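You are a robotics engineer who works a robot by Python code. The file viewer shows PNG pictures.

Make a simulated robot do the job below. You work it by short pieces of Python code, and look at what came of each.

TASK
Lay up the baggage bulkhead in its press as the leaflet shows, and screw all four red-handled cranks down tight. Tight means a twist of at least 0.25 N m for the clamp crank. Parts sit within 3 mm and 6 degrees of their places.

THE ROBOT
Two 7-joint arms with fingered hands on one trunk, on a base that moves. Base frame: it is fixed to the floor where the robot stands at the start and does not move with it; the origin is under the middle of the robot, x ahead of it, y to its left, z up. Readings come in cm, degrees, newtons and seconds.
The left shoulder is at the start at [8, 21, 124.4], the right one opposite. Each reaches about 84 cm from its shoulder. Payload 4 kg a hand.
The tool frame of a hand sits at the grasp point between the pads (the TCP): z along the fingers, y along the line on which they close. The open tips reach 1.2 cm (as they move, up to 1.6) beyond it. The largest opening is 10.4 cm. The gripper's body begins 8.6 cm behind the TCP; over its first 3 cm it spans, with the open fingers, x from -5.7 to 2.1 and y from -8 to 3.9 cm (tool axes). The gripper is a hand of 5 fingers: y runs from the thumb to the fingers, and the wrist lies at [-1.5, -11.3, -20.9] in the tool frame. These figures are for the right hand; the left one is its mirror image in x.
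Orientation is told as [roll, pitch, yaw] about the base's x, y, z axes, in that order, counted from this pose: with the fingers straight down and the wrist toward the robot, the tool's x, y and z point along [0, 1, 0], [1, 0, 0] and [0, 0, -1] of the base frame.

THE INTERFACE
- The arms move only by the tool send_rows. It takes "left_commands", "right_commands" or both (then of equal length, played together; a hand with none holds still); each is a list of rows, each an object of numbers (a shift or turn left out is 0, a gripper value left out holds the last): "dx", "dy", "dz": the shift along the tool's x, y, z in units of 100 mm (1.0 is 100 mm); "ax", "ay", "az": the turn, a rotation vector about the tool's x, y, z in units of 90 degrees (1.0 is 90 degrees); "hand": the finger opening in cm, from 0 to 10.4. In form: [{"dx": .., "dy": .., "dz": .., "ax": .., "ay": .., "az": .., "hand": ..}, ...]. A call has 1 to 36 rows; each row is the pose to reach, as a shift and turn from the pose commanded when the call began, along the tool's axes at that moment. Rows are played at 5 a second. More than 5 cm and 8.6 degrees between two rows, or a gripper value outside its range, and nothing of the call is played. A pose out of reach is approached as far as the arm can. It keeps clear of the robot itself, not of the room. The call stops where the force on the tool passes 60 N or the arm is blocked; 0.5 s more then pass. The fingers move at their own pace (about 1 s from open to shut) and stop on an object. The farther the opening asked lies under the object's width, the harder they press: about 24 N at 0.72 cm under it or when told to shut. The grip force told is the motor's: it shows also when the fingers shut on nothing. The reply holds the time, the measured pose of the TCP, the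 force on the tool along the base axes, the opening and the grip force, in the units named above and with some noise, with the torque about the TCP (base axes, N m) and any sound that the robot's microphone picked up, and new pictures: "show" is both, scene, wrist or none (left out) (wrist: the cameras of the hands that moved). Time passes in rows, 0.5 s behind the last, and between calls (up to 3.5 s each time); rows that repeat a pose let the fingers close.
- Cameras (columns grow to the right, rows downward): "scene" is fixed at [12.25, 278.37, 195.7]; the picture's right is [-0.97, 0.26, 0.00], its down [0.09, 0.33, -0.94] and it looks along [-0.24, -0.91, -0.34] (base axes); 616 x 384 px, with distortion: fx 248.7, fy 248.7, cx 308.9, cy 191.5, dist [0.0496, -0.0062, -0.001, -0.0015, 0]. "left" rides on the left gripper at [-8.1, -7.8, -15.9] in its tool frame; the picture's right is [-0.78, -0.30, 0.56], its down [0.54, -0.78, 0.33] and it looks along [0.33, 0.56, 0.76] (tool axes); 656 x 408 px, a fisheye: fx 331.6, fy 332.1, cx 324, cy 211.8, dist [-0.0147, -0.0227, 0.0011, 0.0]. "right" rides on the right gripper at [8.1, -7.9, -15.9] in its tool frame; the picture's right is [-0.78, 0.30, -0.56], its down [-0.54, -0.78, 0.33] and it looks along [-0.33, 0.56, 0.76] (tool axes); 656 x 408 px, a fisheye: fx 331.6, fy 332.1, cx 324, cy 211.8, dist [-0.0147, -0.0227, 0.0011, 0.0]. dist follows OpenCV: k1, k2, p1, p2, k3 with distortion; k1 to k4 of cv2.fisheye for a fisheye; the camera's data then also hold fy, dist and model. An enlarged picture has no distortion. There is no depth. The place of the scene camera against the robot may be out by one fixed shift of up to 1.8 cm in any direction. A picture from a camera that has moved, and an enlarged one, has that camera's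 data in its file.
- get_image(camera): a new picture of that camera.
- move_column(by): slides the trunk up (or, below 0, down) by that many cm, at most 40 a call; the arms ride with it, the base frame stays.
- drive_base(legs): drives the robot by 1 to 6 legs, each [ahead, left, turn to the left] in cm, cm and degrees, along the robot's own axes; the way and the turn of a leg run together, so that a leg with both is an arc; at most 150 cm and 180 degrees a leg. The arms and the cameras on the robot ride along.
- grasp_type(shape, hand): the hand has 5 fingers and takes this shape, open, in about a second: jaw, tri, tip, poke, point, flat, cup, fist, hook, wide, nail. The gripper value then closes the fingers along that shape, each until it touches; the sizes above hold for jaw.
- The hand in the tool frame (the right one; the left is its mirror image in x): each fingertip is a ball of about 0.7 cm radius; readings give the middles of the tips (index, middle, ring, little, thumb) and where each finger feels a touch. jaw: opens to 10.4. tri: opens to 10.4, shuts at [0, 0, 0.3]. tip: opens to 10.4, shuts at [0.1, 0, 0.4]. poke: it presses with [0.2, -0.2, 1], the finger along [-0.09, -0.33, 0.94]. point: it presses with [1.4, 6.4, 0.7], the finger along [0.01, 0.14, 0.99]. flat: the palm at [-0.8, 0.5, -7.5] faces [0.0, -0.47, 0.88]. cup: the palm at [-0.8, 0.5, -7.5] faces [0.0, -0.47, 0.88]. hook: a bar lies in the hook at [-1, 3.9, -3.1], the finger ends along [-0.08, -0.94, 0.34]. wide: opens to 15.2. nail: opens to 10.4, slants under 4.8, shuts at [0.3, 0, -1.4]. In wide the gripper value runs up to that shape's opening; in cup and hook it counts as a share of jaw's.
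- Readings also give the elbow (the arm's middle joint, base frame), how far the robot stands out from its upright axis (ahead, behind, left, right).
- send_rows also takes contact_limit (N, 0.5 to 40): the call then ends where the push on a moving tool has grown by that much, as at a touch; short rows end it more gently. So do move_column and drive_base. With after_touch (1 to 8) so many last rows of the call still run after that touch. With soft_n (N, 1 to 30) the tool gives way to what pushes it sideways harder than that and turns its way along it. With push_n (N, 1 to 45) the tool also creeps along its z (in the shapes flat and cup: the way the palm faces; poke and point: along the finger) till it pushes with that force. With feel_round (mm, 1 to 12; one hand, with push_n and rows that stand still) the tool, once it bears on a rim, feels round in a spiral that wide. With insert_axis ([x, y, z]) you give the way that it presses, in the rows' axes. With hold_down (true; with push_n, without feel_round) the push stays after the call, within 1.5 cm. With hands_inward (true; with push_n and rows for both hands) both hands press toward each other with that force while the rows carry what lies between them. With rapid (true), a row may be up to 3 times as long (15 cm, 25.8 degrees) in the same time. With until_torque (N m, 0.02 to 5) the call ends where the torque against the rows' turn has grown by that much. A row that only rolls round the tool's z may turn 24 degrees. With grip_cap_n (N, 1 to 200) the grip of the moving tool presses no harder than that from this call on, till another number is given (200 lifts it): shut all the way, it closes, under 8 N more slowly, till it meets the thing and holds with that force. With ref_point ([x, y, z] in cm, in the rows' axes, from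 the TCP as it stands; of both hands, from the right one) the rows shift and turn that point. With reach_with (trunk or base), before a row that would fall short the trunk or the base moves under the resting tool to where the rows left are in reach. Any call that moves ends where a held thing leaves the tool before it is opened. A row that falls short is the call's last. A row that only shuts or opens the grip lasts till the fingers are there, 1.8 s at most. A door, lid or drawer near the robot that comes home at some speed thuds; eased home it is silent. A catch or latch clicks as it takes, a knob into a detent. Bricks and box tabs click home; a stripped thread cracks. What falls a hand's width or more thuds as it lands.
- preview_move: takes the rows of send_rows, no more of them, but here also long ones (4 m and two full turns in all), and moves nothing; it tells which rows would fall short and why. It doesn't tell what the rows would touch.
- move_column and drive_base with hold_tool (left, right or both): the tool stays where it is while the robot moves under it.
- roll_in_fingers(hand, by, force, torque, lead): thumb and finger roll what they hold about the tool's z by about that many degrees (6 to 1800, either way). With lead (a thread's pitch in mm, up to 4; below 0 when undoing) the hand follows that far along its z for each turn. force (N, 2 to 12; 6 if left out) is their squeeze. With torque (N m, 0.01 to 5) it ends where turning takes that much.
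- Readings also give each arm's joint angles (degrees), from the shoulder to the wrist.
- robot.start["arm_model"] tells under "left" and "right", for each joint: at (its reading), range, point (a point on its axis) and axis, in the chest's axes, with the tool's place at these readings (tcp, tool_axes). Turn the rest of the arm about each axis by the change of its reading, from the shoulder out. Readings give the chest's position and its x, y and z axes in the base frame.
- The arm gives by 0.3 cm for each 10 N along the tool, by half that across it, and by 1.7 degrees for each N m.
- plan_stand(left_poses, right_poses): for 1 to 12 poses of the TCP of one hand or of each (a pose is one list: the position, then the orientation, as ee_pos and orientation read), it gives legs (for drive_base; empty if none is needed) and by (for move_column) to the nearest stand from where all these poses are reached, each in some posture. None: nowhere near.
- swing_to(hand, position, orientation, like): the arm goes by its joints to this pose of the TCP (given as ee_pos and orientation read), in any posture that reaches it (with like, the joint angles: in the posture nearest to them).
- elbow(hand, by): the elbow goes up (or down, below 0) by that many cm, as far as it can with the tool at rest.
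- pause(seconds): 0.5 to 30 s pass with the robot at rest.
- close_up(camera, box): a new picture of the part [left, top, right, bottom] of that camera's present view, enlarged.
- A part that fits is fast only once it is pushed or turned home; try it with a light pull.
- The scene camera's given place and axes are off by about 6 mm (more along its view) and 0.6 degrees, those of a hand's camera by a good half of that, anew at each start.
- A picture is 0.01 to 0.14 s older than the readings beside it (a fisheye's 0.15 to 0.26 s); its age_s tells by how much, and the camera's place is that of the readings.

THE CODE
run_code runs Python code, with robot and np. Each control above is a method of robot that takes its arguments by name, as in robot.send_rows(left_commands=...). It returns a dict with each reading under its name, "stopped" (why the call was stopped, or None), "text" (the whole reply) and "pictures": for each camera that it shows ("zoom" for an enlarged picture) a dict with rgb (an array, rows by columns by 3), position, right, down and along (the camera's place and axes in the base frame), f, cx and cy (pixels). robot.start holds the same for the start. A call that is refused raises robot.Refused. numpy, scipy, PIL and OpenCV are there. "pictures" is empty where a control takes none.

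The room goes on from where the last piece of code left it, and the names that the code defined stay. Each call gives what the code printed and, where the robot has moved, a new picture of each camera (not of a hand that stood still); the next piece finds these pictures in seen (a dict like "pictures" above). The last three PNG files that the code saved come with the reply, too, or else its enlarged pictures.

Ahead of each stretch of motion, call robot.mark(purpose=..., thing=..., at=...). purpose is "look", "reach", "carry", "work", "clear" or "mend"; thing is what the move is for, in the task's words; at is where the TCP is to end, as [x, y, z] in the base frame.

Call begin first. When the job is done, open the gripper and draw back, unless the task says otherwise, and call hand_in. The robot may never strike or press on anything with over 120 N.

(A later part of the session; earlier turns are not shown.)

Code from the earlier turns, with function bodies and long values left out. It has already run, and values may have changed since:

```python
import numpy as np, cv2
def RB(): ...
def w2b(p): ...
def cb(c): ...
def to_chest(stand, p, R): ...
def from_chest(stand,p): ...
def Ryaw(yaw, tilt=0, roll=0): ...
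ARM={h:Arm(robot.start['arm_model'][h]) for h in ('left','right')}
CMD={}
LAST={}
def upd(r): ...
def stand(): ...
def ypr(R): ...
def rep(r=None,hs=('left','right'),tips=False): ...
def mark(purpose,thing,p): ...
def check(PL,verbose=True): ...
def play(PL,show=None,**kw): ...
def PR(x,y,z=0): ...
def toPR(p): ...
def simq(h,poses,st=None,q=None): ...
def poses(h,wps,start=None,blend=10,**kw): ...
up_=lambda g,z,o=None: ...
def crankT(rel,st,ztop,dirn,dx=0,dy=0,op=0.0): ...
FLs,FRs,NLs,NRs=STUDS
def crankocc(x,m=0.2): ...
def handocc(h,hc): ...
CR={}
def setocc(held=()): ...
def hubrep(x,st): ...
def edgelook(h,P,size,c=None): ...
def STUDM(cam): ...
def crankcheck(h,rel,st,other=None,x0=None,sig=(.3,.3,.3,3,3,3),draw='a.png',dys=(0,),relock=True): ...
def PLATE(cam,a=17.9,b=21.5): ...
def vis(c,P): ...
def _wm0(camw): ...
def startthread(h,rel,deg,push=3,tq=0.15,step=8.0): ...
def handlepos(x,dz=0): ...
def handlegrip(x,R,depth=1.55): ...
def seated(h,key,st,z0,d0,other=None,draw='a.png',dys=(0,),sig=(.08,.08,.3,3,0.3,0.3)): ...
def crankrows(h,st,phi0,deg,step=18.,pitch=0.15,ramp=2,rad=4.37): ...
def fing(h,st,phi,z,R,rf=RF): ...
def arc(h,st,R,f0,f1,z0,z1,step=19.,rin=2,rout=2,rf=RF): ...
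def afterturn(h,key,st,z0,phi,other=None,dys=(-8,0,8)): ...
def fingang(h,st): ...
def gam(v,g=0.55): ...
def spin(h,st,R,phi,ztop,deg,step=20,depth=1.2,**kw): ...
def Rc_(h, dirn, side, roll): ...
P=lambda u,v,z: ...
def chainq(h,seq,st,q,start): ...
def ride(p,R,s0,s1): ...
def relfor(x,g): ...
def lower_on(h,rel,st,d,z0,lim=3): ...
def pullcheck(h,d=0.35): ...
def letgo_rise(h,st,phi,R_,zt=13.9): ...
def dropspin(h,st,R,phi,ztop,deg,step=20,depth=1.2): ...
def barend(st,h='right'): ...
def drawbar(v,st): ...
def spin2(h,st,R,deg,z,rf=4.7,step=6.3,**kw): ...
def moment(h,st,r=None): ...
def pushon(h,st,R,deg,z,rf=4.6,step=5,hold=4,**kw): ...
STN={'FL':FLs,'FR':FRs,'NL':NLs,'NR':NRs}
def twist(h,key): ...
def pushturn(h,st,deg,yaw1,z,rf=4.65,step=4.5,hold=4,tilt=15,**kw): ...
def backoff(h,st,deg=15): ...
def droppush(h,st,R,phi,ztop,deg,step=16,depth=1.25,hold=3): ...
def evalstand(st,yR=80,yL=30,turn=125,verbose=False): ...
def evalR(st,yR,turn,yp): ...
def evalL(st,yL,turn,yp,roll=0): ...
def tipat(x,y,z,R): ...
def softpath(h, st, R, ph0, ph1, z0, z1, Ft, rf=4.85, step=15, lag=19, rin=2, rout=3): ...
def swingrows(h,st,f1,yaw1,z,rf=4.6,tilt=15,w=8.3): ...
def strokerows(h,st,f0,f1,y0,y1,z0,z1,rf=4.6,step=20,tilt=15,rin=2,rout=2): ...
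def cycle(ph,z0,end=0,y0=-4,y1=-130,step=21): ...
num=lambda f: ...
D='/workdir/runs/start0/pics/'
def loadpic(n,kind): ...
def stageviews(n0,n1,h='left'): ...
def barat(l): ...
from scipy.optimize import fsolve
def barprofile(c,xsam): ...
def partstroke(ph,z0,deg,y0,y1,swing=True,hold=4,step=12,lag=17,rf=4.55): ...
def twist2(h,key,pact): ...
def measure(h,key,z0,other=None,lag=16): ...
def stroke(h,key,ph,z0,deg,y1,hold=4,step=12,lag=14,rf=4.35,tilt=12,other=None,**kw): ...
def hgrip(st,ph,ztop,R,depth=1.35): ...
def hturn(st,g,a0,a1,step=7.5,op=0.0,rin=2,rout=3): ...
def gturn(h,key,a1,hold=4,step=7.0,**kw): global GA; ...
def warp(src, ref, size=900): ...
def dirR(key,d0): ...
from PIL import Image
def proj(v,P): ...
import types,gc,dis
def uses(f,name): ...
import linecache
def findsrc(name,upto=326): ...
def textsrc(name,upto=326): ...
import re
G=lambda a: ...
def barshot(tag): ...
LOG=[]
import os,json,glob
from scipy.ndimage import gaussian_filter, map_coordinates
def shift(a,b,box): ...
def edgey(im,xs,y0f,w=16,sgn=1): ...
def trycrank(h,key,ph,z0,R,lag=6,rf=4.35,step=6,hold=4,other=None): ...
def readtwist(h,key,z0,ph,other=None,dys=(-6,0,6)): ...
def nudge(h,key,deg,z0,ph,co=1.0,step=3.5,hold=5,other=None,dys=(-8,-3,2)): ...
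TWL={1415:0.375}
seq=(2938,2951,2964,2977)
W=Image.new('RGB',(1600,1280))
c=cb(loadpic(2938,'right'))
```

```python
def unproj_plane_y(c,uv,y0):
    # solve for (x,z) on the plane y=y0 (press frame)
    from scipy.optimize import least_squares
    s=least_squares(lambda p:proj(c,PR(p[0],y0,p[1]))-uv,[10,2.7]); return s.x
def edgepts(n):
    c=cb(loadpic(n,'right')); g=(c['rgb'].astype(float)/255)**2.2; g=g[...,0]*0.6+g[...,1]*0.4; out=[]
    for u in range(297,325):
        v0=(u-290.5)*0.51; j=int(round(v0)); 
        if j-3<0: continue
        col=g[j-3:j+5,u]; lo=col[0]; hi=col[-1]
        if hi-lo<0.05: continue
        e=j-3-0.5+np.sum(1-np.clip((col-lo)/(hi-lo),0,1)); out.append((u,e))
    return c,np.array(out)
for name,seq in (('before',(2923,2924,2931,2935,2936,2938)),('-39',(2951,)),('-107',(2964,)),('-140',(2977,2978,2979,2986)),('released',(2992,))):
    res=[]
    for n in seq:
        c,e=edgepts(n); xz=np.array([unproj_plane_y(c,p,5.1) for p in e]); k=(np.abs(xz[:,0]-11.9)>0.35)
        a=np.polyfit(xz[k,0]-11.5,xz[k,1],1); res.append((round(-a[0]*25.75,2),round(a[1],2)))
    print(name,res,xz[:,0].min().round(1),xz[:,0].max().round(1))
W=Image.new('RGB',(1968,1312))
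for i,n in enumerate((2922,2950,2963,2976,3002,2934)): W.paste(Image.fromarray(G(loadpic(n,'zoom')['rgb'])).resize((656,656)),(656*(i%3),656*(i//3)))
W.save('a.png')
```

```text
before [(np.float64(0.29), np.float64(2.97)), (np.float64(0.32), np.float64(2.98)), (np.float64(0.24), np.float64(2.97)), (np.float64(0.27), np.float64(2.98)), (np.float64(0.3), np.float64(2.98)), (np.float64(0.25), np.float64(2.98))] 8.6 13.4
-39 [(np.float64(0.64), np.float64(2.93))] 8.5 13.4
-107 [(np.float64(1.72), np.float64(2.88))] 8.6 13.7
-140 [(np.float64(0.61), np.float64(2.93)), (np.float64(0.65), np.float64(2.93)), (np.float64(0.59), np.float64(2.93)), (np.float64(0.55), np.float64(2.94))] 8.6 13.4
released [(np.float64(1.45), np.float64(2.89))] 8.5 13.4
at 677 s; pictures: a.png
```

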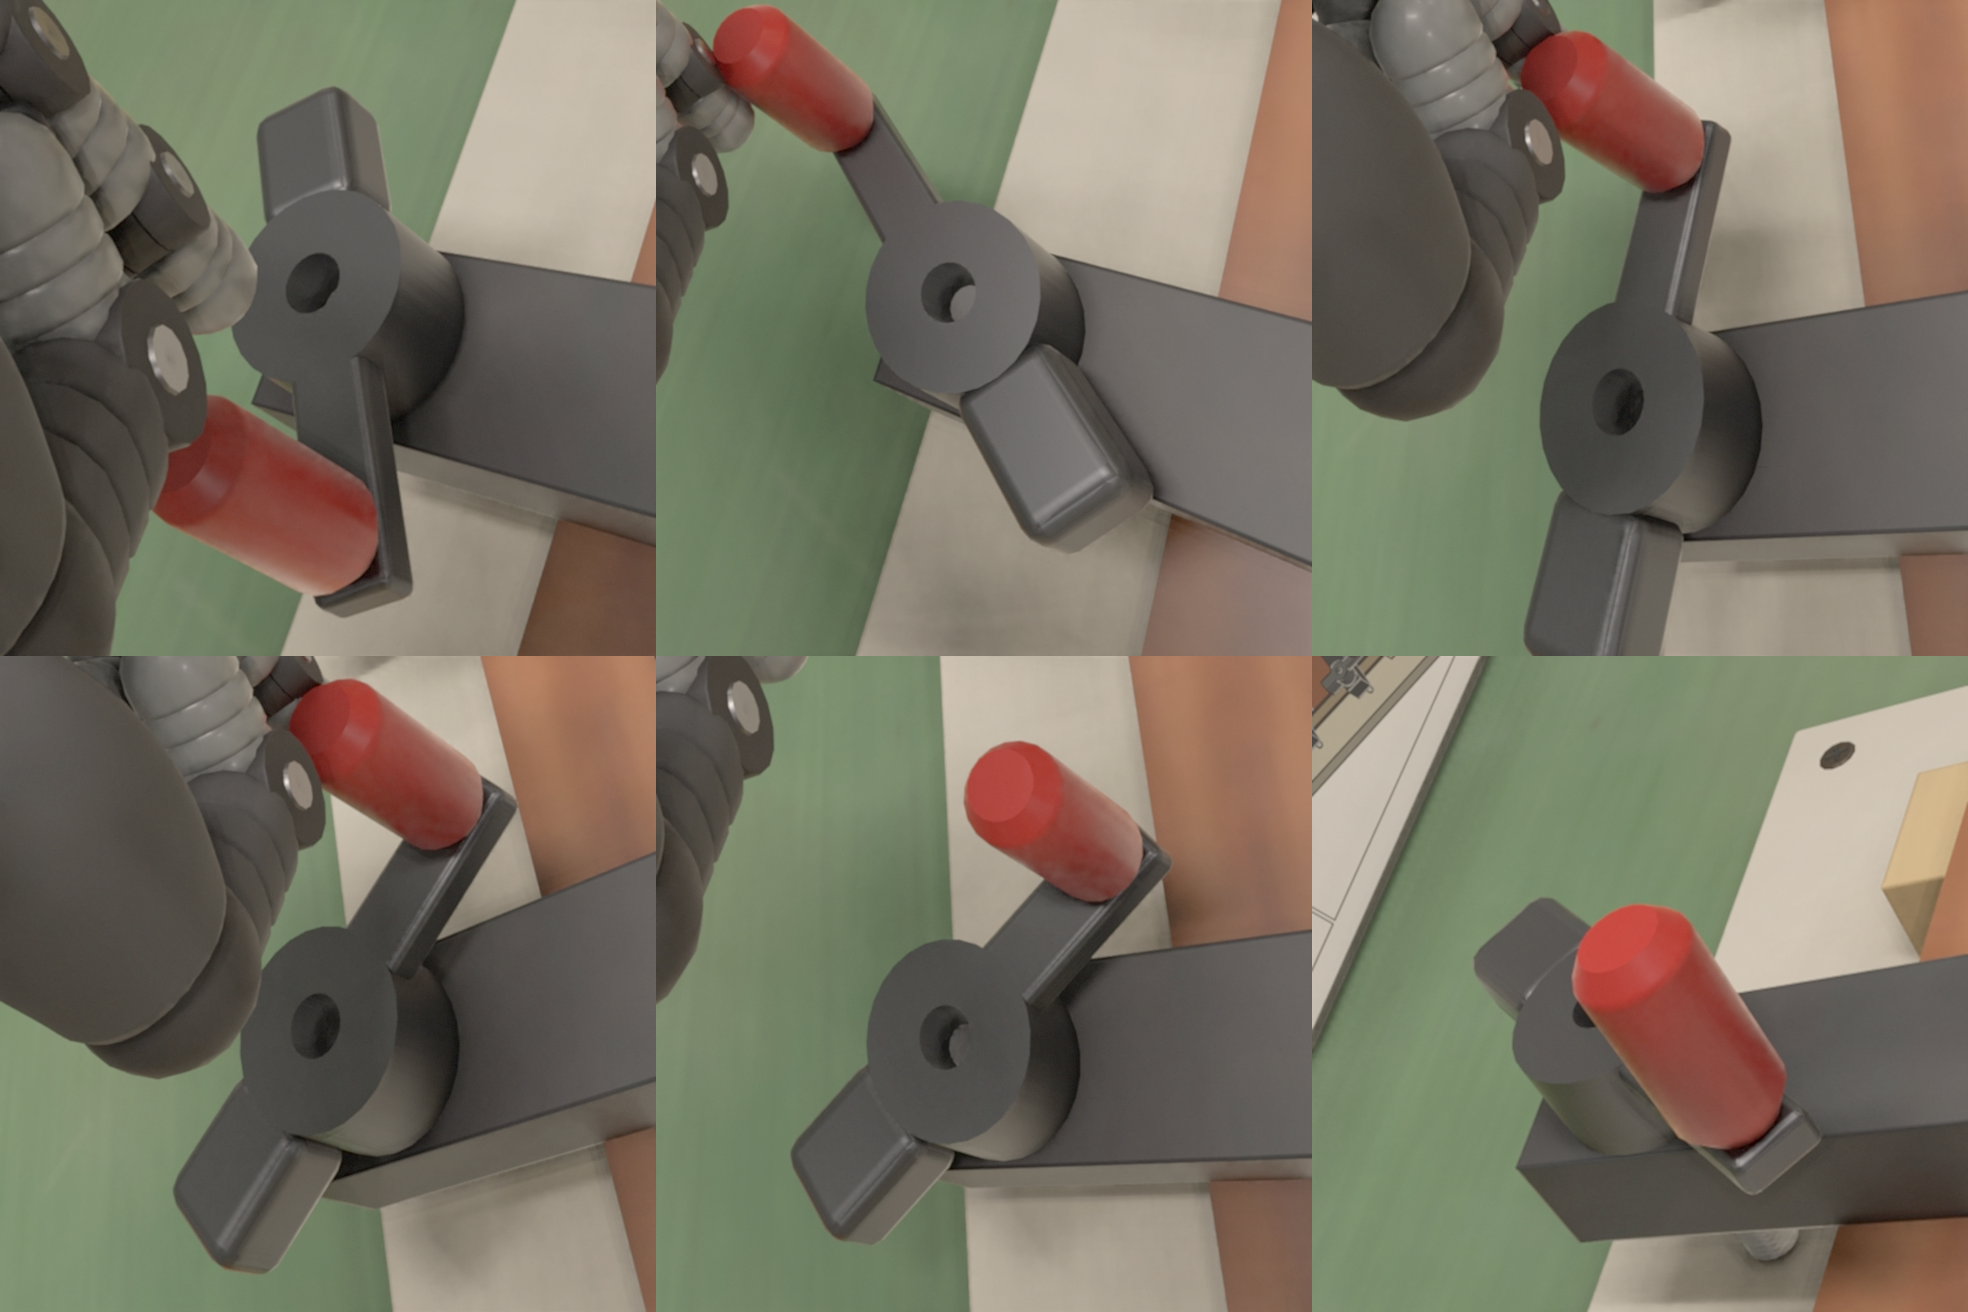

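```python
STG={'before':(2912,2913,2914,2921,2933,2938),'-39':(2941,2942,2949,2951),'-107':(2954,2955,2962,2964),'-140':(2967,2968,2975,2977,2989),'released':(2992,2993,2994,3001,3003)}
xs_=np.arange(12,-12.01,-0.05); ys_=np.arange(2.5,11.0,0.02); X_,Y_=np.meshgrid(xs_,ys_)
P_=PR(0,0,5.1)+X_[...,None]*(PR(1,0,0)-PR(0,0,0))+Y_[...,None]*(PR(0,1,0)-PR(0,0,0))
RECT={}; tiles_=[]
for k,seq in STG.items():
    L_=[]
    for n in seq:
        c=cb(loadpic(n,'left')); uv=proj(c,P_); ok=(uv[...,0]<654)&(uv[...,1]<406)&(np.hypot(uv[...,0]-324,uv[...,1]-212)<345)
        im=np.stack([map_coordinates(c['rgb'][...,j].astype(float),[uv[...,1],uv[...,0]],order=3,mode='nearest') for j in range(3)],-1); im[~ok]=np.nan; L_.append((im,toPR(c['position'])))
    RECT[k]=L_; tiles_.append(np.nan_to_num(L_[-1][0]).clip(0,255).astype(np.uint8))
Image.fromarray(G(np.hstack(tiles_[:4]))).save('a.png')
def edges(im,i0,i1):
    p=np.mean(im[:,i0:i1],1); ch=gaussian_filter(np.nan_to_num(p[:,0]-p[:,2]),1.0); 
    if np.isnan(p[(ys_>4)&(ys_<9.4)]).any(): return None
    out=[]
    for side,(a,b) in ((-1,(4.0,6.0)),(1,(7.7,9.4))):
        m=np.where((ys_>a)&(ys_<b))[0]; d=np.gradient(ch)[m]*side; j=m[gaussian_filter(d,3).argmax()]
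        lo=ch[j-side*13]; hi=ch[j+side*13]; seg=np.clip((ch[j-13:j+14]-lo)/(hi-lo),0,1); out.append(ys_[j]+side*(13.5-seg.sum())*0.02)
    return out
for k,L_ in RECT.items():
    row=[]
    for xc in (9.5,7.5,5.5,3.5,1.5,-0.5,-2.5,-4.5,-6.5,-8.5):
        i0=int((12-xc-0.8)/0.05); v=[]
        for im,cam in L_:
            e=edges(im,i0,i0+32)
            if e is None: continue
            def eq(u):
                yc,l=u; f=lambda y,z: cam[1]+(y-cam[1])*(cam[2]-5.1)/(cam[2]-z)
                return [f(yc-1.68,5.1+l)-e[0], max(f(yc+1.68,5.1+l),f(yc+1.68,2.7+l))-e[1]]
            v.append(fsolve(eq,[6.8,0]))
        row.append(np.mean(v,0) if v else [np.nan]*2)
    row=np.array(row); print(k.ljust(9),'lift',row[:,1].round(2),'yc',row[:,0].round(2))
```

```text
before    lift [ 0.05  0.08  0.2  -1.5  -2.19 -2.27  0.04 -1.32 -2.25   nan] yc [6.83 6.82 6.85 6.27 6.   5.96 6.75 6.26 5.92  nan]
-39       lift [0.02  nan  nan  nan  nan  nan  nan  nan  nan  nan] yc [6.71  nan  nan  nan  nan  nan  nan  nan  nan  nan]
-107      lift [-0.59 -1.12 -1.16 -1.15 -1.04 -0.97   nan   nan   nan   nan] yc [6.62 6.42 6.4  6.39 6.4  6.41  nan  nan  nan  nan]
-140      lift [0.44 0.45 0.49 0.51 0.68 0.89 0.92 0.97  nan  nan] yc [6.82 6.8  6.8  6.79 6.81 6.88 6.86 6.85  nan  nan]
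released  lift [-0.75 -0.93 -0.87 -0.89 -0.74 -0.77 -0.69 -0.64   nan   nan] yc [6.27 6.19 6.16 6.12 6.11 6.07 6.04 6.02  nan  nan]
at 677 s; pictures: a.png
```

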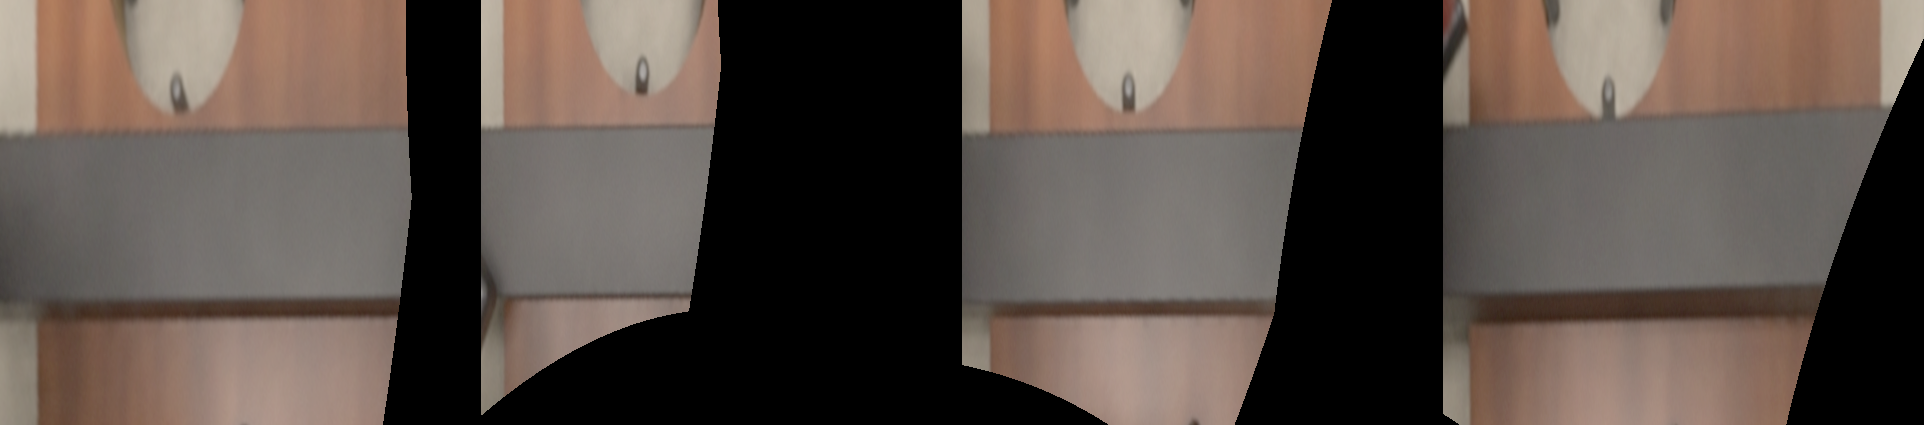

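```python
def edges2(im,i0,i1):
    p=np.mean(im[:,i0:i1],1); out=[]
    if np.isnan(p[(ys_>4.4)&(ys_<8.72)]).any(): return None
    p=np.nan_to_num(p); b=p[:,2]; ch=p[:,0]-p[:,2]
    m=np.where((ys_>4.4)&(ys_<5.7))[0]; d=gaussian_filter(-np.gradient(ch),3); j=m[d[m].argmax()]; w=np.clip(d[j-10:j+11]-0.3*d[j],0,None); out.append((w*ys_[j-10:j+11]).sum()/w.sum())
    m=np.where((ys_>8.0)&(ys_<8.62))[0]; d=gaussian_filter(-np.gradient(b),2); j=m[d[m].argmax()]; w=np.clip(d[j-6:j+7]-0.4*d[j],0,None); out.append((w*ys_[j-6:j+7]).sum()/w.sum())
    return out
for k,L_ in RECT.items():
    rowsW=[]
    for xc in np.arange(10.4,-9,-1.2):
        i0=int((12-xc-0.6)/0.05); v=[edges2(im,i0,i0+24) for im,cam in L_]; v=[e for e in v if e]
        if v: rowsW.append(np.r_[xc,np.mean(v,0)])
    A_=np.array(rowsW); cam=L_[-1][1]; w=A_[:,2]-A_[:,1]; l=(cam[2]-5.1)*(1-3.36/w); a=np.polyfit(A_[:,0],l,1)
    print(k.ljust(9),'lift at near stud %.2f'%(-a[0]*25.75),'rms %.3f'%np.std(l-np.polyval(a,A_[:,0])),'x to',A_[-1,0].round(1),(l).round(2), 'edge slopes',np.round([np.polyfit(A_[:,0],A_[:,j],1)[0]*25.75 for j in (1,2)],2),cam.round(1))
```

```text
before    lift at near stud 0.76 rms 0.156 x to -6.4 [-0.65 -0.03  0.11  0.11  0.15  0.12  0.07  0.15  0.16  0.19  0.21  0.24  0.25  0.25  0.28] edge slopes [0.17 0.05] [-2.8 12.6 26.6]
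-39       lift at near stud 0.05 rms 0.022 x to 3.2 [-0.11 -0.13 -0.16 -0.16 -0.15 -0.13 -0.1 ] edge slopes [0.14 0.13] [ 4.9  9.1 23.3]
-107      lift at near stud 0.57 rms 0.035 x to -2.8 [-0.    0.16  0.18  0.19  0.16  0.2   0.23  0.27  0.27  0.33  0.33  0.39] edge slopes [0.2  0.09] [ 3.3 11.3 23.4]
-140      lift at near stud 0.92 rms 0.072 x to -5.2 [0.16 0.38 0.37 0.41 0.41 0.25 0.38 0.49 0.59 0.65 0.66 0.73 0.75 0.78] edge slopes [0.46 0.29] [ 3.  13.8 23.6]
released  lift at near stud 0.97 rms 0.036 x to -5.2 [0.34 0.54 0.48 0.57 0.6  0.6  0.66 0.74 0.75 0.79 0.84 0.95 0.96 1.  ] edge slopes [0.51 0.37] [ 2.2 11.5 28.9]
at 677 s; pictures: none, as the robot has not moved
```

```python
def prof_(N,rin=2,rout=3):
    k=np.arange(N)+1.; return np.minimum(1,np.minimum(k/rin,(N+1-k)/rout))
def pushrows(h,key,f0,f1,y0,y1,z0,z1,rf=4.35,tilt=14,step=6.5):
    n=1
    while prof_(n).sum()*step<abs(f1-f0) or prof_(n).sum()*7.5<abs(y1-y0): n+=1
    s=np.cumsum(prof_(n)); s/=s[-1]
    return [fing(h,STN[key],f0+(f1-f0)*t,z0+(z1-z0)*t,Ryaw(y0+(y1-y0)*t,tilt,0),rf)+(0.0,) for t in s]
f0,r0,z0=fingang('left',NLs); R=CMD['left'][1]; y0=ypr(R)[0]; print(f0,r0,z0,y0)
pre=[fing('left',NLs,f0+a,z0+dz,R,r0)+(0.0,) for a,dz in ((7,0),(15,-0.1),(18,-0.5),(17,-0.7))]
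rows=pre+pushrows('left','NL',f0+17,-163,y0,-70,z0-0.7,z0-0.72); rows+=[rows[-1]]*6
s=simq('left',rows); print(len(rows),s[:,3].min().round(),s[-1].round())
r2=pushrows('left','NL',-163,-232,-70,-125,9.05,9.03); s2=simq('left',r2,q=np.radians(s[-1,5:])); print(s2[:,3].round(),s2[-1].round())
assert s[:,3].min()>8 and check({'left':rows})
mark('work','crank',rows[-1][0]); r=play({'left':rows}); rep(r,('left',),True)
x=readtwist('left','NL',7.06,-163,'right',(-8,0,8))
```

```text
-109.29999999999998 4.3500000000000005 9.777083333333337 -24.9
23 31.0 [ -27.   48.  122.   31.    0.   27.   76. -116.   97.   53.  -17.   23.]
[27. 14.  0.  0.  1.  0.  0.  0.  0.  0.  0.  0.  0.] [ -23.   36.  132.    0.    0.    2.   94. -147.   58.   12.   64.   55.]
  > left_mean force: [1.96, -1.04, 0.59]
  > right_mean force: [-0.04, -0.04, -0.2]
  > left joints allow a turn about the tool's z of: [310.0, -120.0]
t 681.5 stand [-60.19  12.49   0.   128.32]
left p [-18.14   5.36  93.08] ypr [-69.7  14.2   0. ] | meas-cmd [ 0.16  0.11 -0.03] [-0.2 -0.1  0.3]
    F [-0.6 -0.2  0.3] T [ 0.   -0.01  0.01] open 0.01 grip 0.0 poke elbow [-27.  48. 122.] q [  28.   77. -117.   97.   51.  -16.   25.]
    tips [[-0.11, 0.03, 0.29], [0.86, -0.43, -4.7], [2.53, -0.86, -5.52], [3.69, -0.98, -6.22], [-0.59, -0.35, -4.12]]
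left cam-cmd [ 0.11  0.04 -0.07] [-0.09 -0.1   0.32] cam-meas [-0.05 -0.07 -0.05]
lock left [(19, 47), (13, 20), (12, 12), (9, 9), (5, 5)] err [ 0.3   0.02 -0.07 -0.13  0.1   0.03]
   actual-cmd [ 0.12 -0.01  0.05] [-0.27  0.02 -0.15]
crank [ -14.26    6.44   90.89 -156.9     2.28   -0.09] [(22, 152), (24, 69)]
hub bottom - stud [0.16 0.01 5.14] axis tilt xy [-2.1 -1. ] dir -156.9
finger actual [-162.43    4.12    9.03]
finger nominal [-163.      4.35    9.06]
F bench [ 2.18 -0.41  0.59] handle -156.9 twist 0.07 (at handle centre 0.054 )
twist by wrench 0.051 F [ 2.2 -0.4  0.6]
at 681 s; pictures: scene, left, a.png
```

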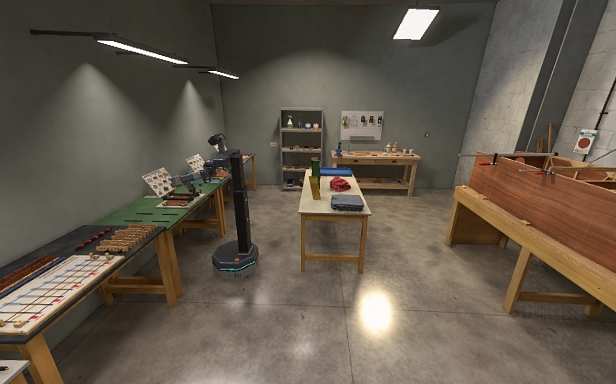

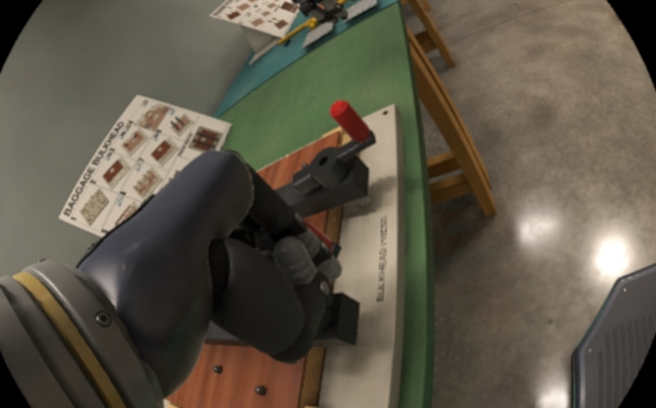

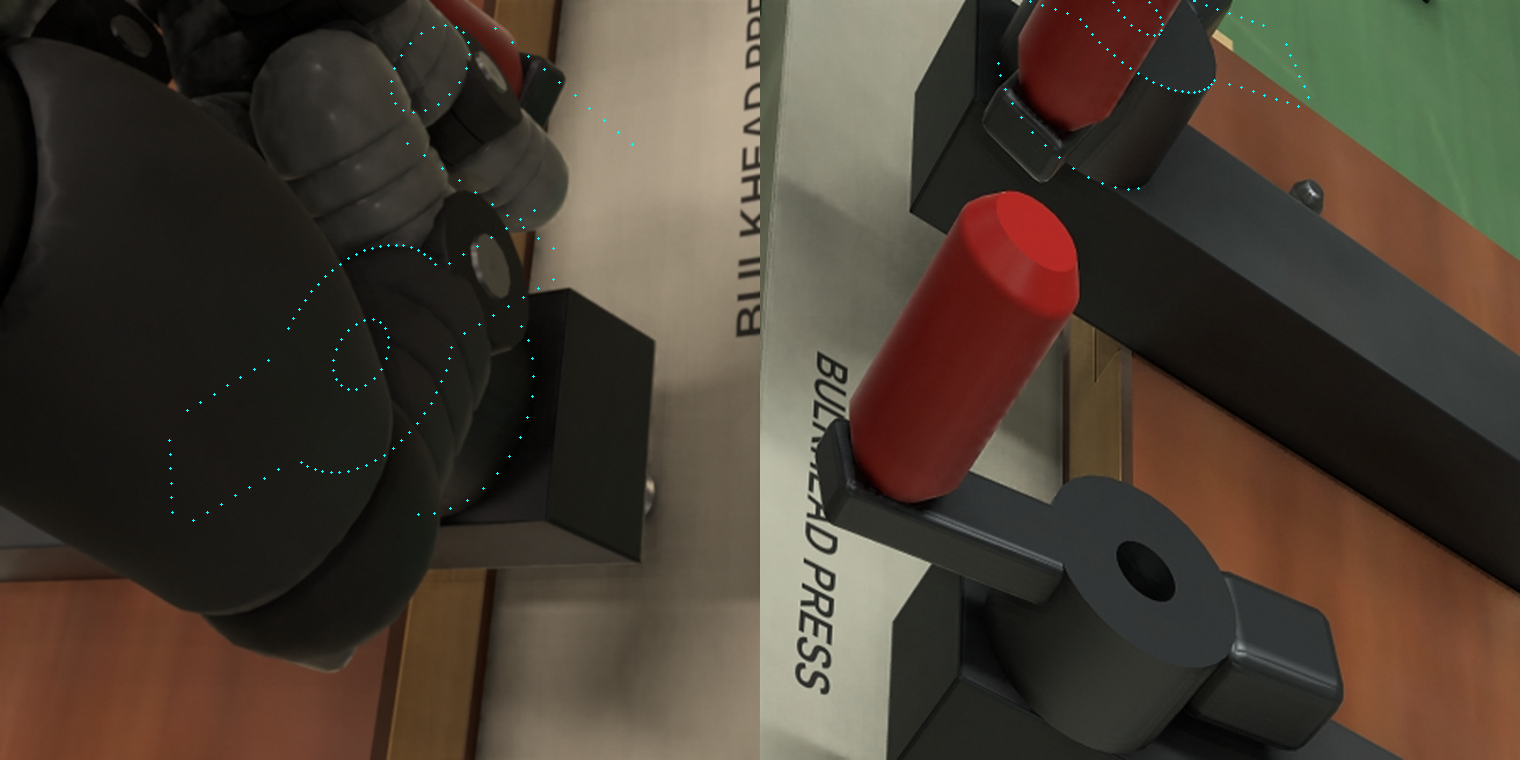

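```python
CR['NL']=np.r_[PR(*NLs,7.08),-114,0,0]
FP=np.array([-1.95,2.24,-2.0])   # handle axis in the right fist's middle/ring groove, at knuckle height
def fist(st,phi,z,R,rf=4.37):
    a=np.radians(phi); return (PR(st[0],st[1],z)+rf*np.array([np.cos(a),np.sin(a),0])-R@FP,R,0.0)
for tl in (25,15,8):
  for ys,ye in ((150,55),(130,60),(115,65)):
    R0=Ryaw(ys,tl,0); top=fist(NLs,-114+25,13.5,R0)
    ps=poses('right',[(np.array([-14,-15,100.]),Ryaw(100,tl/2,0),0),top],blend=6); s=simq('right',ps)
    r1=[fist(NLs,-89+(-228+89)*t,8.8,Ryaw(ys+(ye-ys)*t,tl,0)) for t in np.linspace(0,1,16)]; s1=simq('right',r1,q=np.radians(s[-1,5:]))
    r2=[fist(NRs,-150+(-310+150)*t,8.8,Ryaw(90+(-15-90)*t,tl,0)) for t in np.linspace(0,1,16)]; s2=simq('right',r2,q=np.radians(s1[-1,5:]))
    print(tl,ys,'approach',s[:,3].min().round(),s[:,4].max().round(1),'NL',s1[::3,3].round(),s1[:,4].max().round(1),s1[0].round()[[0,1,2,5,6,7,8,9,10,11]],'NR',s2[::3,3].round(),s2[:,4].max().round(1),s2[:,2].min().round())
print(textsrc('Ryaw')[1]); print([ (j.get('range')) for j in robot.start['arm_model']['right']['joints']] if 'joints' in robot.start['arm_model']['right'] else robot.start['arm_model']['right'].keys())
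```

```text
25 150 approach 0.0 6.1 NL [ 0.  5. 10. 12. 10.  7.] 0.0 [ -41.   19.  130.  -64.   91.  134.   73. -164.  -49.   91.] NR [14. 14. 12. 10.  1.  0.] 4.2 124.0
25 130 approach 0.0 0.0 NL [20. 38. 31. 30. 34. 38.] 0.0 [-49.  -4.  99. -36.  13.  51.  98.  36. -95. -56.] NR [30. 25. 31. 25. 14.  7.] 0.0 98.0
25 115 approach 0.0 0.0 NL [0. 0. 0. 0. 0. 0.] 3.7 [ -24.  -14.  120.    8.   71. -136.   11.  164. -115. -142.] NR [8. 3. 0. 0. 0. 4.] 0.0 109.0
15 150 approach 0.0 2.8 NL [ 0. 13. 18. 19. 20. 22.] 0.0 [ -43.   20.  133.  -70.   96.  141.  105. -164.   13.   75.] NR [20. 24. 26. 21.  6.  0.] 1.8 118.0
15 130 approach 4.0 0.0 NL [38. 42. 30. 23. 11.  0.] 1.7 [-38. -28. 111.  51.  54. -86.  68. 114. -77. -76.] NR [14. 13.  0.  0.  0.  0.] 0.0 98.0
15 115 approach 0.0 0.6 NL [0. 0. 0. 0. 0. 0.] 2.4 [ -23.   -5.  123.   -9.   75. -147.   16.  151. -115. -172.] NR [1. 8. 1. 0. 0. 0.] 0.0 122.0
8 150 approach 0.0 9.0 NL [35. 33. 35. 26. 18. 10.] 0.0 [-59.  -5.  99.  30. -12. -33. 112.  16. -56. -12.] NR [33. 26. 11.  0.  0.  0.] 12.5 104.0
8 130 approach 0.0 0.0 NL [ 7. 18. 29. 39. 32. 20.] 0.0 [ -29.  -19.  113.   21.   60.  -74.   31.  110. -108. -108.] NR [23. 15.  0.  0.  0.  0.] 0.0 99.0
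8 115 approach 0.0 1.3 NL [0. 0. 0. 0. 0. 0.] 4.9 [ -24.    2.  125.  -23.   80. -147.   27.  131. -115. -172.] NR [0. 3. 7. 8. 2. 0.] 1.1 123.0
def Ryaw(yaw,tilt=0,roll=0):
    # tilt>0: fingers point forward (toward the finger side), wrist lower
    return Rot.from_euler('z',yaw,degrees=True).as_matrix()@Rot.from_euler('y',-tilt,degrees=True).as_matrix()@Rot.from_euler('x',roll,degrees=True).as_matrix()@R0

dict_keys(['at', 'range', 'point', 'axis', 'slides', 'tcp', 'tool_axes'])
at 681 s; pictures: none, as the robot has not moved
```

```python
print(textsrc('simq')[1]); print(textsrc('ride')[1]); print(textsrc('chainq')[1]); print(textsrc('drive_to')[1])
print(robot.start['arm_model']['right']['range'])
import time
s_now=stand(); qR=np.radians(LAST['right_joint angles'])
def evalfist(st,tl,ys,ye,yn0=85,yn1=-5):
    s0=ride(CMD['right'][0],CMD['right'][1],s_now,st); q=qR; o=[]
    top=fist(NLs,-89,13.5,Ryaw(ys,tl,0))
    segs=[[top],[fist(NLs,-89+(-228+89)*t,8.8,Ryaw(ys+(ye-ys)*t,tl,0)) for t in np.linspace(0,1,5)],[fist(NRs,-146,13.5,Ryaw(yn0,tl,0))],[fist(NRs,-146+(-310+146)*t,8.8,Ryaw(yn0+(yn1-yn0)*t,tl,0)) for t in np.linspace(0,1,6)]]
    for wp in segs:
        m,e,ez,q,s0=chainq('right',[wp],st,q,s0); o.append((round(m),round(float(e),1),round(ez)))
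    return o
t0=time.time()
for st in (tuple(s_now),(-60,12.5,20,128.3),(-60,12.5,35,128.3),(-60,0,25,128.3),(-58,-10,35,128.3)):
    for tl,ys in ((10,115),(15,125)):
        print(np.round(st,0),tl,ys,evalfist(st,tl,ys,55),round(time.time()-t0))
```

```text
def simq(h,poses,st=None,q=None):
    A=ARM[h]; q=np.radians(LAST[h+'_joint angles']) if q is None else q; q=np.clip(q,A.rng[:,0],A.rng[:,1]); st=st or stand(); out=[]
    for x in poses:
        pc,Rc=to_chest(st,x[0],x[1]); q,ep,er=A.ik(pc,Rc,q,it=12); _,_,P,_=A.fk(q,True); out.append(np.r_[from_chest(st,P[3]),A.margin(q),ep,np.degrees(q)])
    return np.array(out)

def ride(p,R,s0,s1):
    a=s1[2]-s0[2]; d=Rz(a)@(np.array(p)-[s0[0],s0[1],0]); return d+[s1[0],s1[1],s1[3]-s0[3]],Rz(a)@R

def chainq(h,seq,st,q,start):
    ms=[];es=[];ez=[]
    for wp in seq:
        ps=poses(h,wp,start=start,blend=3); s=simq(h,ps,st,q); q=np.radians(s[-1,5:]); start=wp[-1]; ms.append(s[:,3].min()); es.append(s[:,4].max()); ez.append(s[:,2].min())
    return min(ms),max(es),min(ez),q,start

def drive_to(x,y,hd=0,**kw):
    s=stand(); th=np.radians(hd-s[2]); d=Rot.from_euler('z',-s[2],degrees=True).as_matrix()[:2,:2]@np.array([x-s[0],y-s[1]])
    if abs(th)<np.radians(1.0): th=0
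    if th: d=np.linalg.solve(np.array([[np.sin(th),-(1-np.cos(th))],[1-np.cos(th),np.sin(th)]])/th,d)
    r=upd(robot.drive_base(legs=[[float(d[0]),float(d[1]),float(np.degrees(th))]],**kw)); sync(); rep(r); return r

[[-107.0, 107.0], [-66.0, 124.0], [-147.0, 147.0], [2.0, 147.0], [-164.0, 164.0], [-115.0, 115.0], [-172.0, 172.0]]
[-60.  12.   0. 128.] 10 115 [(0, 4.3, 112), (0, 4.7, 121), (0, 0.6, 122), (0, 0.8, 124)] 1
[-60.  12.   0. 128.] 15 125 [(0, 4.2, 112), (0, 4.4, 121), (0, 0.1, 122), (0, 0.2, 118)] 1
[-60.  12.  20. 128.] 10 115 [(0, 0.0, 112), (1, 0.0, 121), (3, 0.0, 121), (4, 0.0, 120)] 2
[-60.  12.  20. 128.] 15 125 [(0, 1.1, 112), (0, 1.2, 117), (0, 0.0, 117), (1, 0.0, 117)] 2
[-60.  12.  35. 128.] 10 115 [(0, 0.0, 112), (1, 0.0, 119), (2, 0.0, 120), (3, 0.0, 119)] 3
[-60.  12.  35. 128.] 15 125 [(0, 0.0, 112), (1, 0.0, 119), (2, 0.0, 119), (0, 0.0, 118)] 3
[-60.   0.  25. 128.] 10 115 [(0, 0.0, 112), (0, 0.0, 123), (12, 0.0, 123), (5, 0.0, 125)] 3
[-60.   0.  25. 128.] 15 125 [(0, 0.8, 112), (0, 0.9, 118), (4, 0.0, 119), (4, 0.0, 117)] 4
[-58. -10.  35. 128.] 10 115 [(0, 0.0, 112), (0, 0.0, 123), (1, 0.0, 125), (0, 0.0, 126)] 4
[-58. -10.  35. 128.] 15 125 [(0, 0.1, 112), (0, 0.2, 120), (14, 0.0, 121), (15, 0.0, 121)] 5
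at 681 s; pictures: none, as the robot has not moved
```

```python
rng_=np.random.default_rng(0)
def bestik(h,p,R,st,n=14):
    A=ARM[h]; pc,Rc=to_chest(st,p,R); out=[]
    for i in range(n):
        q=rng_.uniform(A.rng[:,0]*0.7,A.rng[:,1]*0.7); q[3]=np.radians(rng_.uniform(30,110))
        q,ep,er=A.ik(pc,Rc,q,it=60)
        if ep<0.05 and er<0.3:
            _,_,P,_=A.fk(q,True); out.append((round(A.margin(q)),np.degrees(q).round().astype(int).tolist(),from_chest(st,P[3]).round().astype(int).tolist()))
    out.sort(key=lambda t:-t[0]); return out
t0=time.time()
for st in (tuple(s_now),(-55,-10,35,128.3),(-45,-25,60,128.3)):
  for tl,y in ((10,100),(10,120),(20,120),(10,140)):
    p,R,_=fist(NLs,-110,8.8,Ryaw(y,tl,0)); o=bestik('right',p,R,st); print(np.round(st,0),tl,y,o[:1],round(time.time()-t0))
```

```text
[-60.  12.   0. 128.] 10 100 [] 1
[-60.  12.   0. 128.] 10 120 [(2, [-34, 76, 145, 19, 13, 109, -24], [-28, 9, 123])] 1
[-60.  12.   0. 128.] 20 120 [(7, [-34, 76, 134, 21, 28, 108, -34], [-28, 9, 123])] 2
[-60.  12.   0. 128.] 10 140 [(14, [-50, 79, 133, 38, 17, 92, -39], [-34, 15, 124])] 2
[-55. -10.  35. 128.] 10 100 [(9, [8, 78, -129, 40, 139, -106, -149], [-9, -11, 124])] 3
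[-55. -10.  35. 128.] 10 120 [(2, [-29, 81, 140, 37, -144, -107, 170], [-25, 5, 125])] 3
[-55. -10.  35. 128.] 20 120 [(9, [5, 80, -127, 43, -49, 106, 14], [-10, -9, 124])] 4
[-55. -10.  35. 128.] 10 140 [(12, [-40, 79, 130, 41, -144, -103, 156], [-31, 7, 124])] 4
[-45. -25.  60. 128.] 10 100 [(20, [25, 76, -119, 53, -41, 95, 51], [2, -13, 122])] 5
[-45. -25.  60. 128.] 10 120 [(12, [11, 79, -127, 45, 141, -103, -144], [-2, -7, 124])] 5
[-45. -25.  60. 128.] 20 120 [(19, [17, 80, -125, 52, 139, -96, -149], [0, -10, 124])] 6
[-45. -25.  60. 128.] 10 140 [(2, [-35, 75, 118, 40, -120, -113, 167], [-27, 0, 122])] 6
at 681 s; pictures: none, as the robot has not moved
```

```python
KN=np.array([0.65,0.9,-2.6])    # first guess of the index knuckle centre in the right fist
def knu(st,phi,z,R,rf=4.37):
    a=np.radians(phi); return (PR(st[0],st[1],z)+rf*np.array([np.cos(a),np.sin(a),0])-R@KN,R,0.0)
def simq2(h,rows,q=None,st=None):
    A=ARM[h]; q=np.radians(LAST[h+'_joint angles']) if q is None else q; st=st or stand(); out=[]
    for x_ in rows:
        pc,Rc=to_chest(st,x_[0],x_[1]); q,ep,er=A.ik(pc,Rc,q,it=15); _,_,P,_=A.fk(q,True); out.append(np.r_[from_chest(st,P[3]),A.margin(q),ep+er/5,np.degrees(q)])
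    return np.array(out)
for tl in (8,0):
  for ys,ye in ((85,20),(75,15),(65,5)):
    top=knu(NLs,-114+36,13.8,Ryaw(ys,tl,0))
    ps=poses('right',[(np.array([-14,-15,98.]),Ryaw((68+ys)/2,tl/2,0),0),top],blend=6); s=simq2('right',ps)
    r1=[knu(NLs,-78+(-215+78)*t,9.1,Ryaw(ys+(ye-ys)*t,tl,0)) for t in np.linspace(0,1,20)]; s1=simq2('right',r1,q=np.radians(s[-1,5:]))
    ps2=poses('right',[up_(r1[-1],4.7,0),knu(NRs,-134,13.8,Ryaw(62,tl,0))],start=r1[-1],blend=2); s3=simq2('right',ps2,q=np.radians(s1[-1,5:]))
    r2=[knu(NRs,-134+(-295+134)*t,9.1,Ryaw(62+(-12-62)*t,tl,0)) for t in np.linspace(0,1,20)]; s2=simq2('right',r2,q=np.radians(s3[-1,5:]))
    print(tl,ys,'approach',s[:,3].min().round(),s[:,4].max().round(1),'NL',s1[::4,3].round(),s1[:,4].max().round(1),s1[:,2].min().round(),'move',s3[:,3].min().round(),'NR',s2[::4,3].round(),s2[:,4].max().round(1),s2[:,2].min().round(),s1[0,5:].round())
```

```text
8 85 approach 0.0 2.2 NL [0. 0. 0. 0. 0.] 2.4 122.0 move 0.0 NR [ 3. 10. 10.  4.  0.] 0.0 123.0 [ -15.   75. -147.   15.  147. -115. -169.]
8 75 approach 0.0 2.2 NL [0. 0. 0. 0. 0.] 2.5 121.0 move 0.0 NR [ 3. 10. 10.  5.  1.] 0.0 123.0 [ -12.   75. -147.   14.  153. -115. -162.]
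8 65 approach 0.0 1.8 NL [0. 0. 0. 0. 0.] 2.2 121.0 move 0.0 NR [ 3.  9. 12.  7.  3.] 0.0 123.0 [ -10.   74. -147.   12.  160. -115. -156.]
0 85 approach 0.0 3.4 NL [0. 0. 0. 0. 0.] 3.6 120.0 move 0.0 NR [0. 3. 0. 0. 0.] 0.4 121.0 [ -16.   75. -147.   18.  144. -115. -163.]
0 75 approach 0.0 3.6 NL [0. 0. 0. 0. 0.] 3.8 120.0 move 0.0 NR [0. 3. 0. 0. 0.] 0.4 121.0 [ -13.   75. -147.   16.  151. -115. -156.]
0 65 approach 0.0 3.4 NL [0. 0. 0. 0. 0.] 3.7 120.0 move 0.0 NR [0. 3. 0. 0. 0.] 0.4 121.0 [ -10.   74. -147.   15.  157. -115. -150.]
at 681 s; pictures: none, as the robot has not moved
```

```python
import dis
def gl(code):
    s_=set(i.argval for i in dis.get_instructions(code) if i.opname=='LOAD_GLOBAL')
    for k_ in code.co_consts:
        if isinstance(k_,types.CodeType): s_|=gl(k_)
    return s_
def clashes(first=316):
    assigned=set()
    for i_ in range(first,600):
        L_=linecache.cache.get(f'code{i_}')
        if not L_: continue
        try: co=compile(''.join(L_[2]),'x','exec')
        except Exception: continue
        assigned|=set(i.argval for i in dis.get_instructions(co) if i.opname in('STORE_NAME','STORE_GLOBAL'))
    need=['move','plan','play','check','mark','resync','shape','rep','simq','lock','look','edgelook','fitpose','overlay','seated','afterturn','twist','twist2','fing','fingang','poses','drive_to','PR','toPR','Ryaw','ypr','stand','snap','fix','cb','setocc','up_','close','to_chest','from_chest','hubrep','arc','camview','ride']
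    seen_=set(); used={}
    while need:
        n_=need.pop()
        if n_ in seen_: continue
        seen_.add(n_); f_=globals().get(n_)
        if isinstance(f_,types.FunctionType):
            for g_ in gl(f_.__code__): used.setdefault(g_,set()).add(n_); need.append(g_)
    return {g_:sorted(v_)[:4] for g_,v_ in used.items() if g_ in assigned}
print(clashes())
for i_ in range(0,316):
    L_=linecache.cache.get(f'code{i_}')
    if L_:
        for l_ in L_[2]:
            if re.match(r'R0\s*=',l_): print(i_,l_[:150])
```

```text
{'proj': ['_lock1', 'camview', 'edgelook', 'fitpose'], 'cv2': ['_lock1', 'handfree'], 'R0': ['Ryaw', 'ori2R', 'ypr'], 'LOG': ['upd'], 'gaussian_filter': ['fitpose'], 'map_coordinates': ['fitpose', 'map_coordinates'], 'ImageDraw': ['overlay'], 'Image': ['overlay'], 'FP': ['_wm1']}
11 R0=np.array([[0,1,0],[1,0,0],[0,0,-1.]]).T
at 681 s; pictures: none, as the robot has not moved
```

```python
R0=np.array([[0,1,0],[1,0,0],[0,0,-1.]]).T
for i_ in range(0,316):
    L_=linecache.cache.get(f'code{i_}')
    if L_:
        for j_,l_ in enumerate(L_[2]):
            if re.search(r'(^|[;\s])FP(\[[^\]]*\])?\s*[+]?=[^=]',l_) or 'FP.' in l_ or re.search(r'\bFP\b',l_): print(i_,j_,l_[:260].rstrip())
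print(ypr(CMD['right'][1]),ypr(CMD['left'][1]))
```

```text
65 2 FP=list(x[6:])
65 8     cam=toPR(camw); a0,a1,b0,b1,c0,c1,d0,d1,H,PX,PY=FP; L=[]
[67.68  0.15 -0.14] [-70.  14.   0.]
at 681 s; pictures: none, as the robot has not moved
```

```python
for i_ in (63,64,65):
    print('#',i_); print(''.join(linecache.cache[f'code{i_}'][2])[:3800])
for n_ in ('_wm0','_wm1','_wm2','worldmodel','_lock1'):
    f_=globals()[n_]; print(n_,f_.__code__.co_filename,f_.__code__.co_name,sorted(gl(f_.__code__)))
```

```text
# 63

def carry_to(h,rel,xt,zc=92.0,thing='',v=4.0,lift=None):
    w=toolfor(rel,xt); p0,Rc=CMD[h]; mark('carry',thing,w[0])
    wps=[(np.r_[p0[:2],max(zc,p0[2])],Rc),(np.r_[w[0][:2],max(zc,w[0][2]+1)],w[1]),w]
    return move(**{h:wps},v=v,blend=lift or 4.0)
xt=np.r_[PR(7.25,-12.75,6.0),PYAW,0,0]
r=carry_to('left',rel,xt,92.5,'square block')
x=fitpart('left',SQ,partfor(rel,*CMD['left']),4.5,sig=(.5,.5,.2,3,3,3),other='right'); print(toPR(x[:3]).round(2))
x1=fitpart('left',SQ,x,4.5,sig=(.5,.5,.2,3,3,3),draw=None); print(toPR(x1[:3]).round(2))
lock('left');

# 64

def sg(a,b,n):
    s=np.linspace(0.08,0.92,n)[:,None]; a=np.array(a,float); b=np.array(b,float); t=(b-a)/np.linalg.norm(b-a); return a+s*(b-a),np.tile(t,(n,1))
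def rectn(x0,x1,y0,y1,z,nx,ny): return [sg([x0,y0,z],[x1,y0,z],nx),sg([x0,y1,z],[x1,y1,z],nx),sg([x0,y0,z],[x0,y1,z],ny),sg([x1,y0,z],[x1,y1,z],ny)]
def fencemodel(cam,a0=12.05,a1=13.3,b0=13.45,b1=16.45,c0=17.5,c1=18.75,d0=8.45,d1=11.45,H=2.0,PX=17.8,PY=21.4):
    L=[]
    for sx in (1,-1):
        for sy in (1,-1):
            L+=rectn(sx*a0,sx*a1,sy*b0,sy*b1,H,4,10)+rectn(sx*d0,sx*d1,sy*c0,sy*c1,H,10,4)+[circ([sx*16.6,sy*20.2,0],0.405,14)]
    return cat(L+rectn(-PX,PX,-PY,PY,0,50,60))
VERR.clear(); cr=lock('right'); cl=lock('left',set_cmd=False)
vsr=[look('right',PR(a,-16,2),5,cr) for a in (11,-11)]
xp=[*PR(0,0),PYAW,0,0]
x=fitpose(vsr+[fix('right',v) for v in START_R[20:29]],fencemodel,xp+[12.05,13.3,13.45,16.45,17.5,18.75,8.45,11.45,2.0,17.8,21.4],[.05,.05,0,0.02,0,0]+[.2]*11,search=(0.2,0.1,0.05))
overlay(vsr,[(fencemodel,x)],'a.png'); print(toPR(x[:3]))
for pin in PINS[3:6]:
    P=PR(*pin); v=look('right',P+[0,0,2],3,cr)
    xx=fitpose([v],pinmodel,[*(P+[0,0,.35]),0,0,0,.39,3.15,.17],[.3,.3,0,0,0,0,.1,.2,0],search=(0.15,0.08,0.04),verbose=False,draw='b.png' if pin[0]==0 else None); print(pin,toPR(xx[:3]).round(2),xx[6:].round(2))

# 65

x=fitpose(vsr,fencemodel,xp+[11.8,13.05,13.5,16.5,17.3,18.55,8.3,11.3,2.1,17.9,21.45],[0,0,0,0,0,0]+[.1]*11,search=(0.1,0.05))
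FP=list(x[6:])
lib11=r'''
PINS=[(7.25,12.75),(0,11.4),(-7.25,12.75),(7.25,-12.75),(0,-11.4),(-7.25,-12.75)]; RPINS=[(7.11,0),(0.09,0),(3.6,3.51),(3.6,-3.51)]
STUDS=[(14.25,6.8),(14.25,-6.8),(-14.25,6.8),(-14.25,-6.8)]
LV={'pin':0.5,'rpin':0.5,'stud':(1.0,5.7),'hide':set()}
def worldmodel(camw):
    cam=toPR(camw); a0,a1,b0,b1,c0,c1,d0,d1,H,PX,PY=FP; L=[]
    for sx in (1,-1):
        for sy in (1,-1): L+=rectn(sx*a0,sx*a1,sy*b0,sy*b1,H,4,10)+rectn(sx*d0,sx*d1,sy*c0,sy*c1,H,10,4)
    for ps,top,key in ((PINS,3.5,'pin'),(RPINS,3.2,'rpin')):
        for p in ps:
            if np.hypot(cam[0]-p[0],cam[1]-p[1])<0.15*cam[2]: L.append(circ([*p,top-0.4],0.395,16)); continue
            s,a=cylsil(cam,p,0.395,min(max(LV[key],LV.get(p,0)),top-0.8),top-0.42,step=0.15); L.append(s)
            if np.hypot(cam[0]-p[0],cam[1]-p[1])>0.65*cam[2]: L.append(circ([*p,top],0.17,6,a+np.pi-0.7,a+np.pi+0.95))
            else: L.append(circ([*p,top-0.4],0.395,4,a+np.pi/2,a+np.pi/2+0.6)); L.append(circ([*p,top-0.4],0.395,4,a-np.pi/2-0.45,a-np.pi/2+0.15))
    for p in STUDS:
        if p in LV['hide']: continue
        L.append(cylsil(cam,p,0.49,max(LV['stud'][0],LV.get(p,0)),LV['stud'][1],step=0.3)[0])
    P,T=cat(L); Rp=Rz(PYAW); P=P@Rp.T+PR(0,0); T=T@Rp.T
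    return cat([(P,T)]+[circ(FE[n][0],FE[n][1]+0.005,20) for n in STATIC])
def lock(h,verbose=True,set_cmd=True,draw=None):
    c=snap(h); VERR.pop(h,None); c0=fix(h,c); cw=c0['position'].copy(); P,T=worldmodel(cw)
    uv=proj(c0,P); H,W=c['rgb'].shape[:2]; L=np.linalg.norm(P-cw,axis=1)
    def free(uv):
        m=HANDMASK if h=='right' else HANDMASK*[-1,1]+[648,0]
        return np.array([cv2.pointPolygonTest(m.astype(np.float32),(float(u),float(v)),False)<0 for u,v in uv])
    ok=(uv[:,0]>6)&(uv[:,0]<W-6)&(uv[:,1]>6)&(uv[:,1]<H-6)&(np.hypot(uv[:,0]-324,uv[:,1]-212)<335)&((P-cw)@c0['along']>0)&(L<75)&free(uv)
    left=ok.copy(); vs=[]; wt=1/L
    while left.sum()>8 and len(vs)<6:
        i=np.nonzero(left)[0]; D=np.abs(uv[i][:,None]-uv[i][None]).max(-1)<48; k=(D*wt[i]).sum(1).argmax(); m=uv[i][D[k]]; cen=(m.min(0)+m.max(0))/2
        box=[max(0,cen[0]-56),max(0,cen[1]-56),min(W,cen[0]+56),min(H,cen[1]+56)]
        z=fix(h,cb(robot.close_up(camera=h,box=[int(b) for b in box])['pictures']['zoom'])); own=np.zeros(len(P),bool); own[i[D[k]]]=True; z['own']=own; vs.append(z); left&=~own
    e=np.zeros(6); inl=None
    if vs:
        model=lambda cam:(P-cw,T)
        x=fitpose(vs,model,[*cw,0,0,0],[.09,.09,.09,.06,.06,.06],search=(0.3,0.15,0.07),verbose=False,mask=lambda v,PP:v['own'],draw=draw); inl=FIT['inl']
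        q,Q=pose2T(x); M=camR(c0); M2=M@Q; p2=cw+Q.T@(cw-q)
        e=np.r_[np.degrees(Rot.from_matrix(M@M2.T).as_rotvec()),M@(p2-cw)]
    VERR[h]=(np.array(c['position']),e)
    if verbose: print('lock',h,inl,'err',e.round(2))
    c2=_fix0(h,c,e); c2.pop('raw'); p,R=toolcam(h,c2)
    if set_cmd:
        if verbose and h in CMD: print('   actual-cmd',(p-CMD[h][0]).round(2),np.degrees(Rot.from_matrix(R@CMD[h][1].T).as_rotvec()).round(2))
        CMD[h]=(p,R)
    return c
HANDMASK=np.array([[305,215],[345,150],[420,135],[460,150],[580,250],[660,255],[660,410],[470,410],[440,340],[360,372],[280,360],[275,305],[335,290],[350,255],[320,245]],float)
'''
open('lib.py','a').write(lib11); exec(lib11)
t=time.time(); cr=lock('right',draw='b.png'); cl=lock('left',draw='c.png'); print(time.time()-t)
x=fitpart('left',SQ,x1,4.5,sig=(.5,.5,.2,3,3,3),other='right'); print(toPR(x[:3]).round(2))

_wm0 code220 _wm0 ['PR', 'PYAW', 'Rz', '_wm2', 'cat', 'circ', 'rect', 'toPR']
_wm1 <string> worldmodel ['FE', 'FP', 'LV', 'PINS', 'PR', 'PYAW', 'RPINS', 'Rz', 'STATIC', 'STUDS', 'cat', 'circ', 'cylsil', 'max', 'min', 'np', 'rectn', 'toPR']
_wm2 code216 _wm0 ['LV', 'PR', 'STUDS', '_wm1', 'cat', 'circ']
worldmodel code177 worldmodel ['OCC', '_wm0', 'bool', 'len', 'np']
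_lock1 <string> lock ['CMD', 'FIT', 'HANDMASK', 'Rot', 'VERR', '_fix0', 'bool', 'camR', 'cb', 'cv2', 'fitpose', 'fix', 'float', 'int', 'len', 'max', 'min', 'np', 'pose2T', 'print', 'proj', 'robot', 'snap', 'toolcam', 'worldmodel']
at 681 s; pictures: none, as the robot has not moved
```

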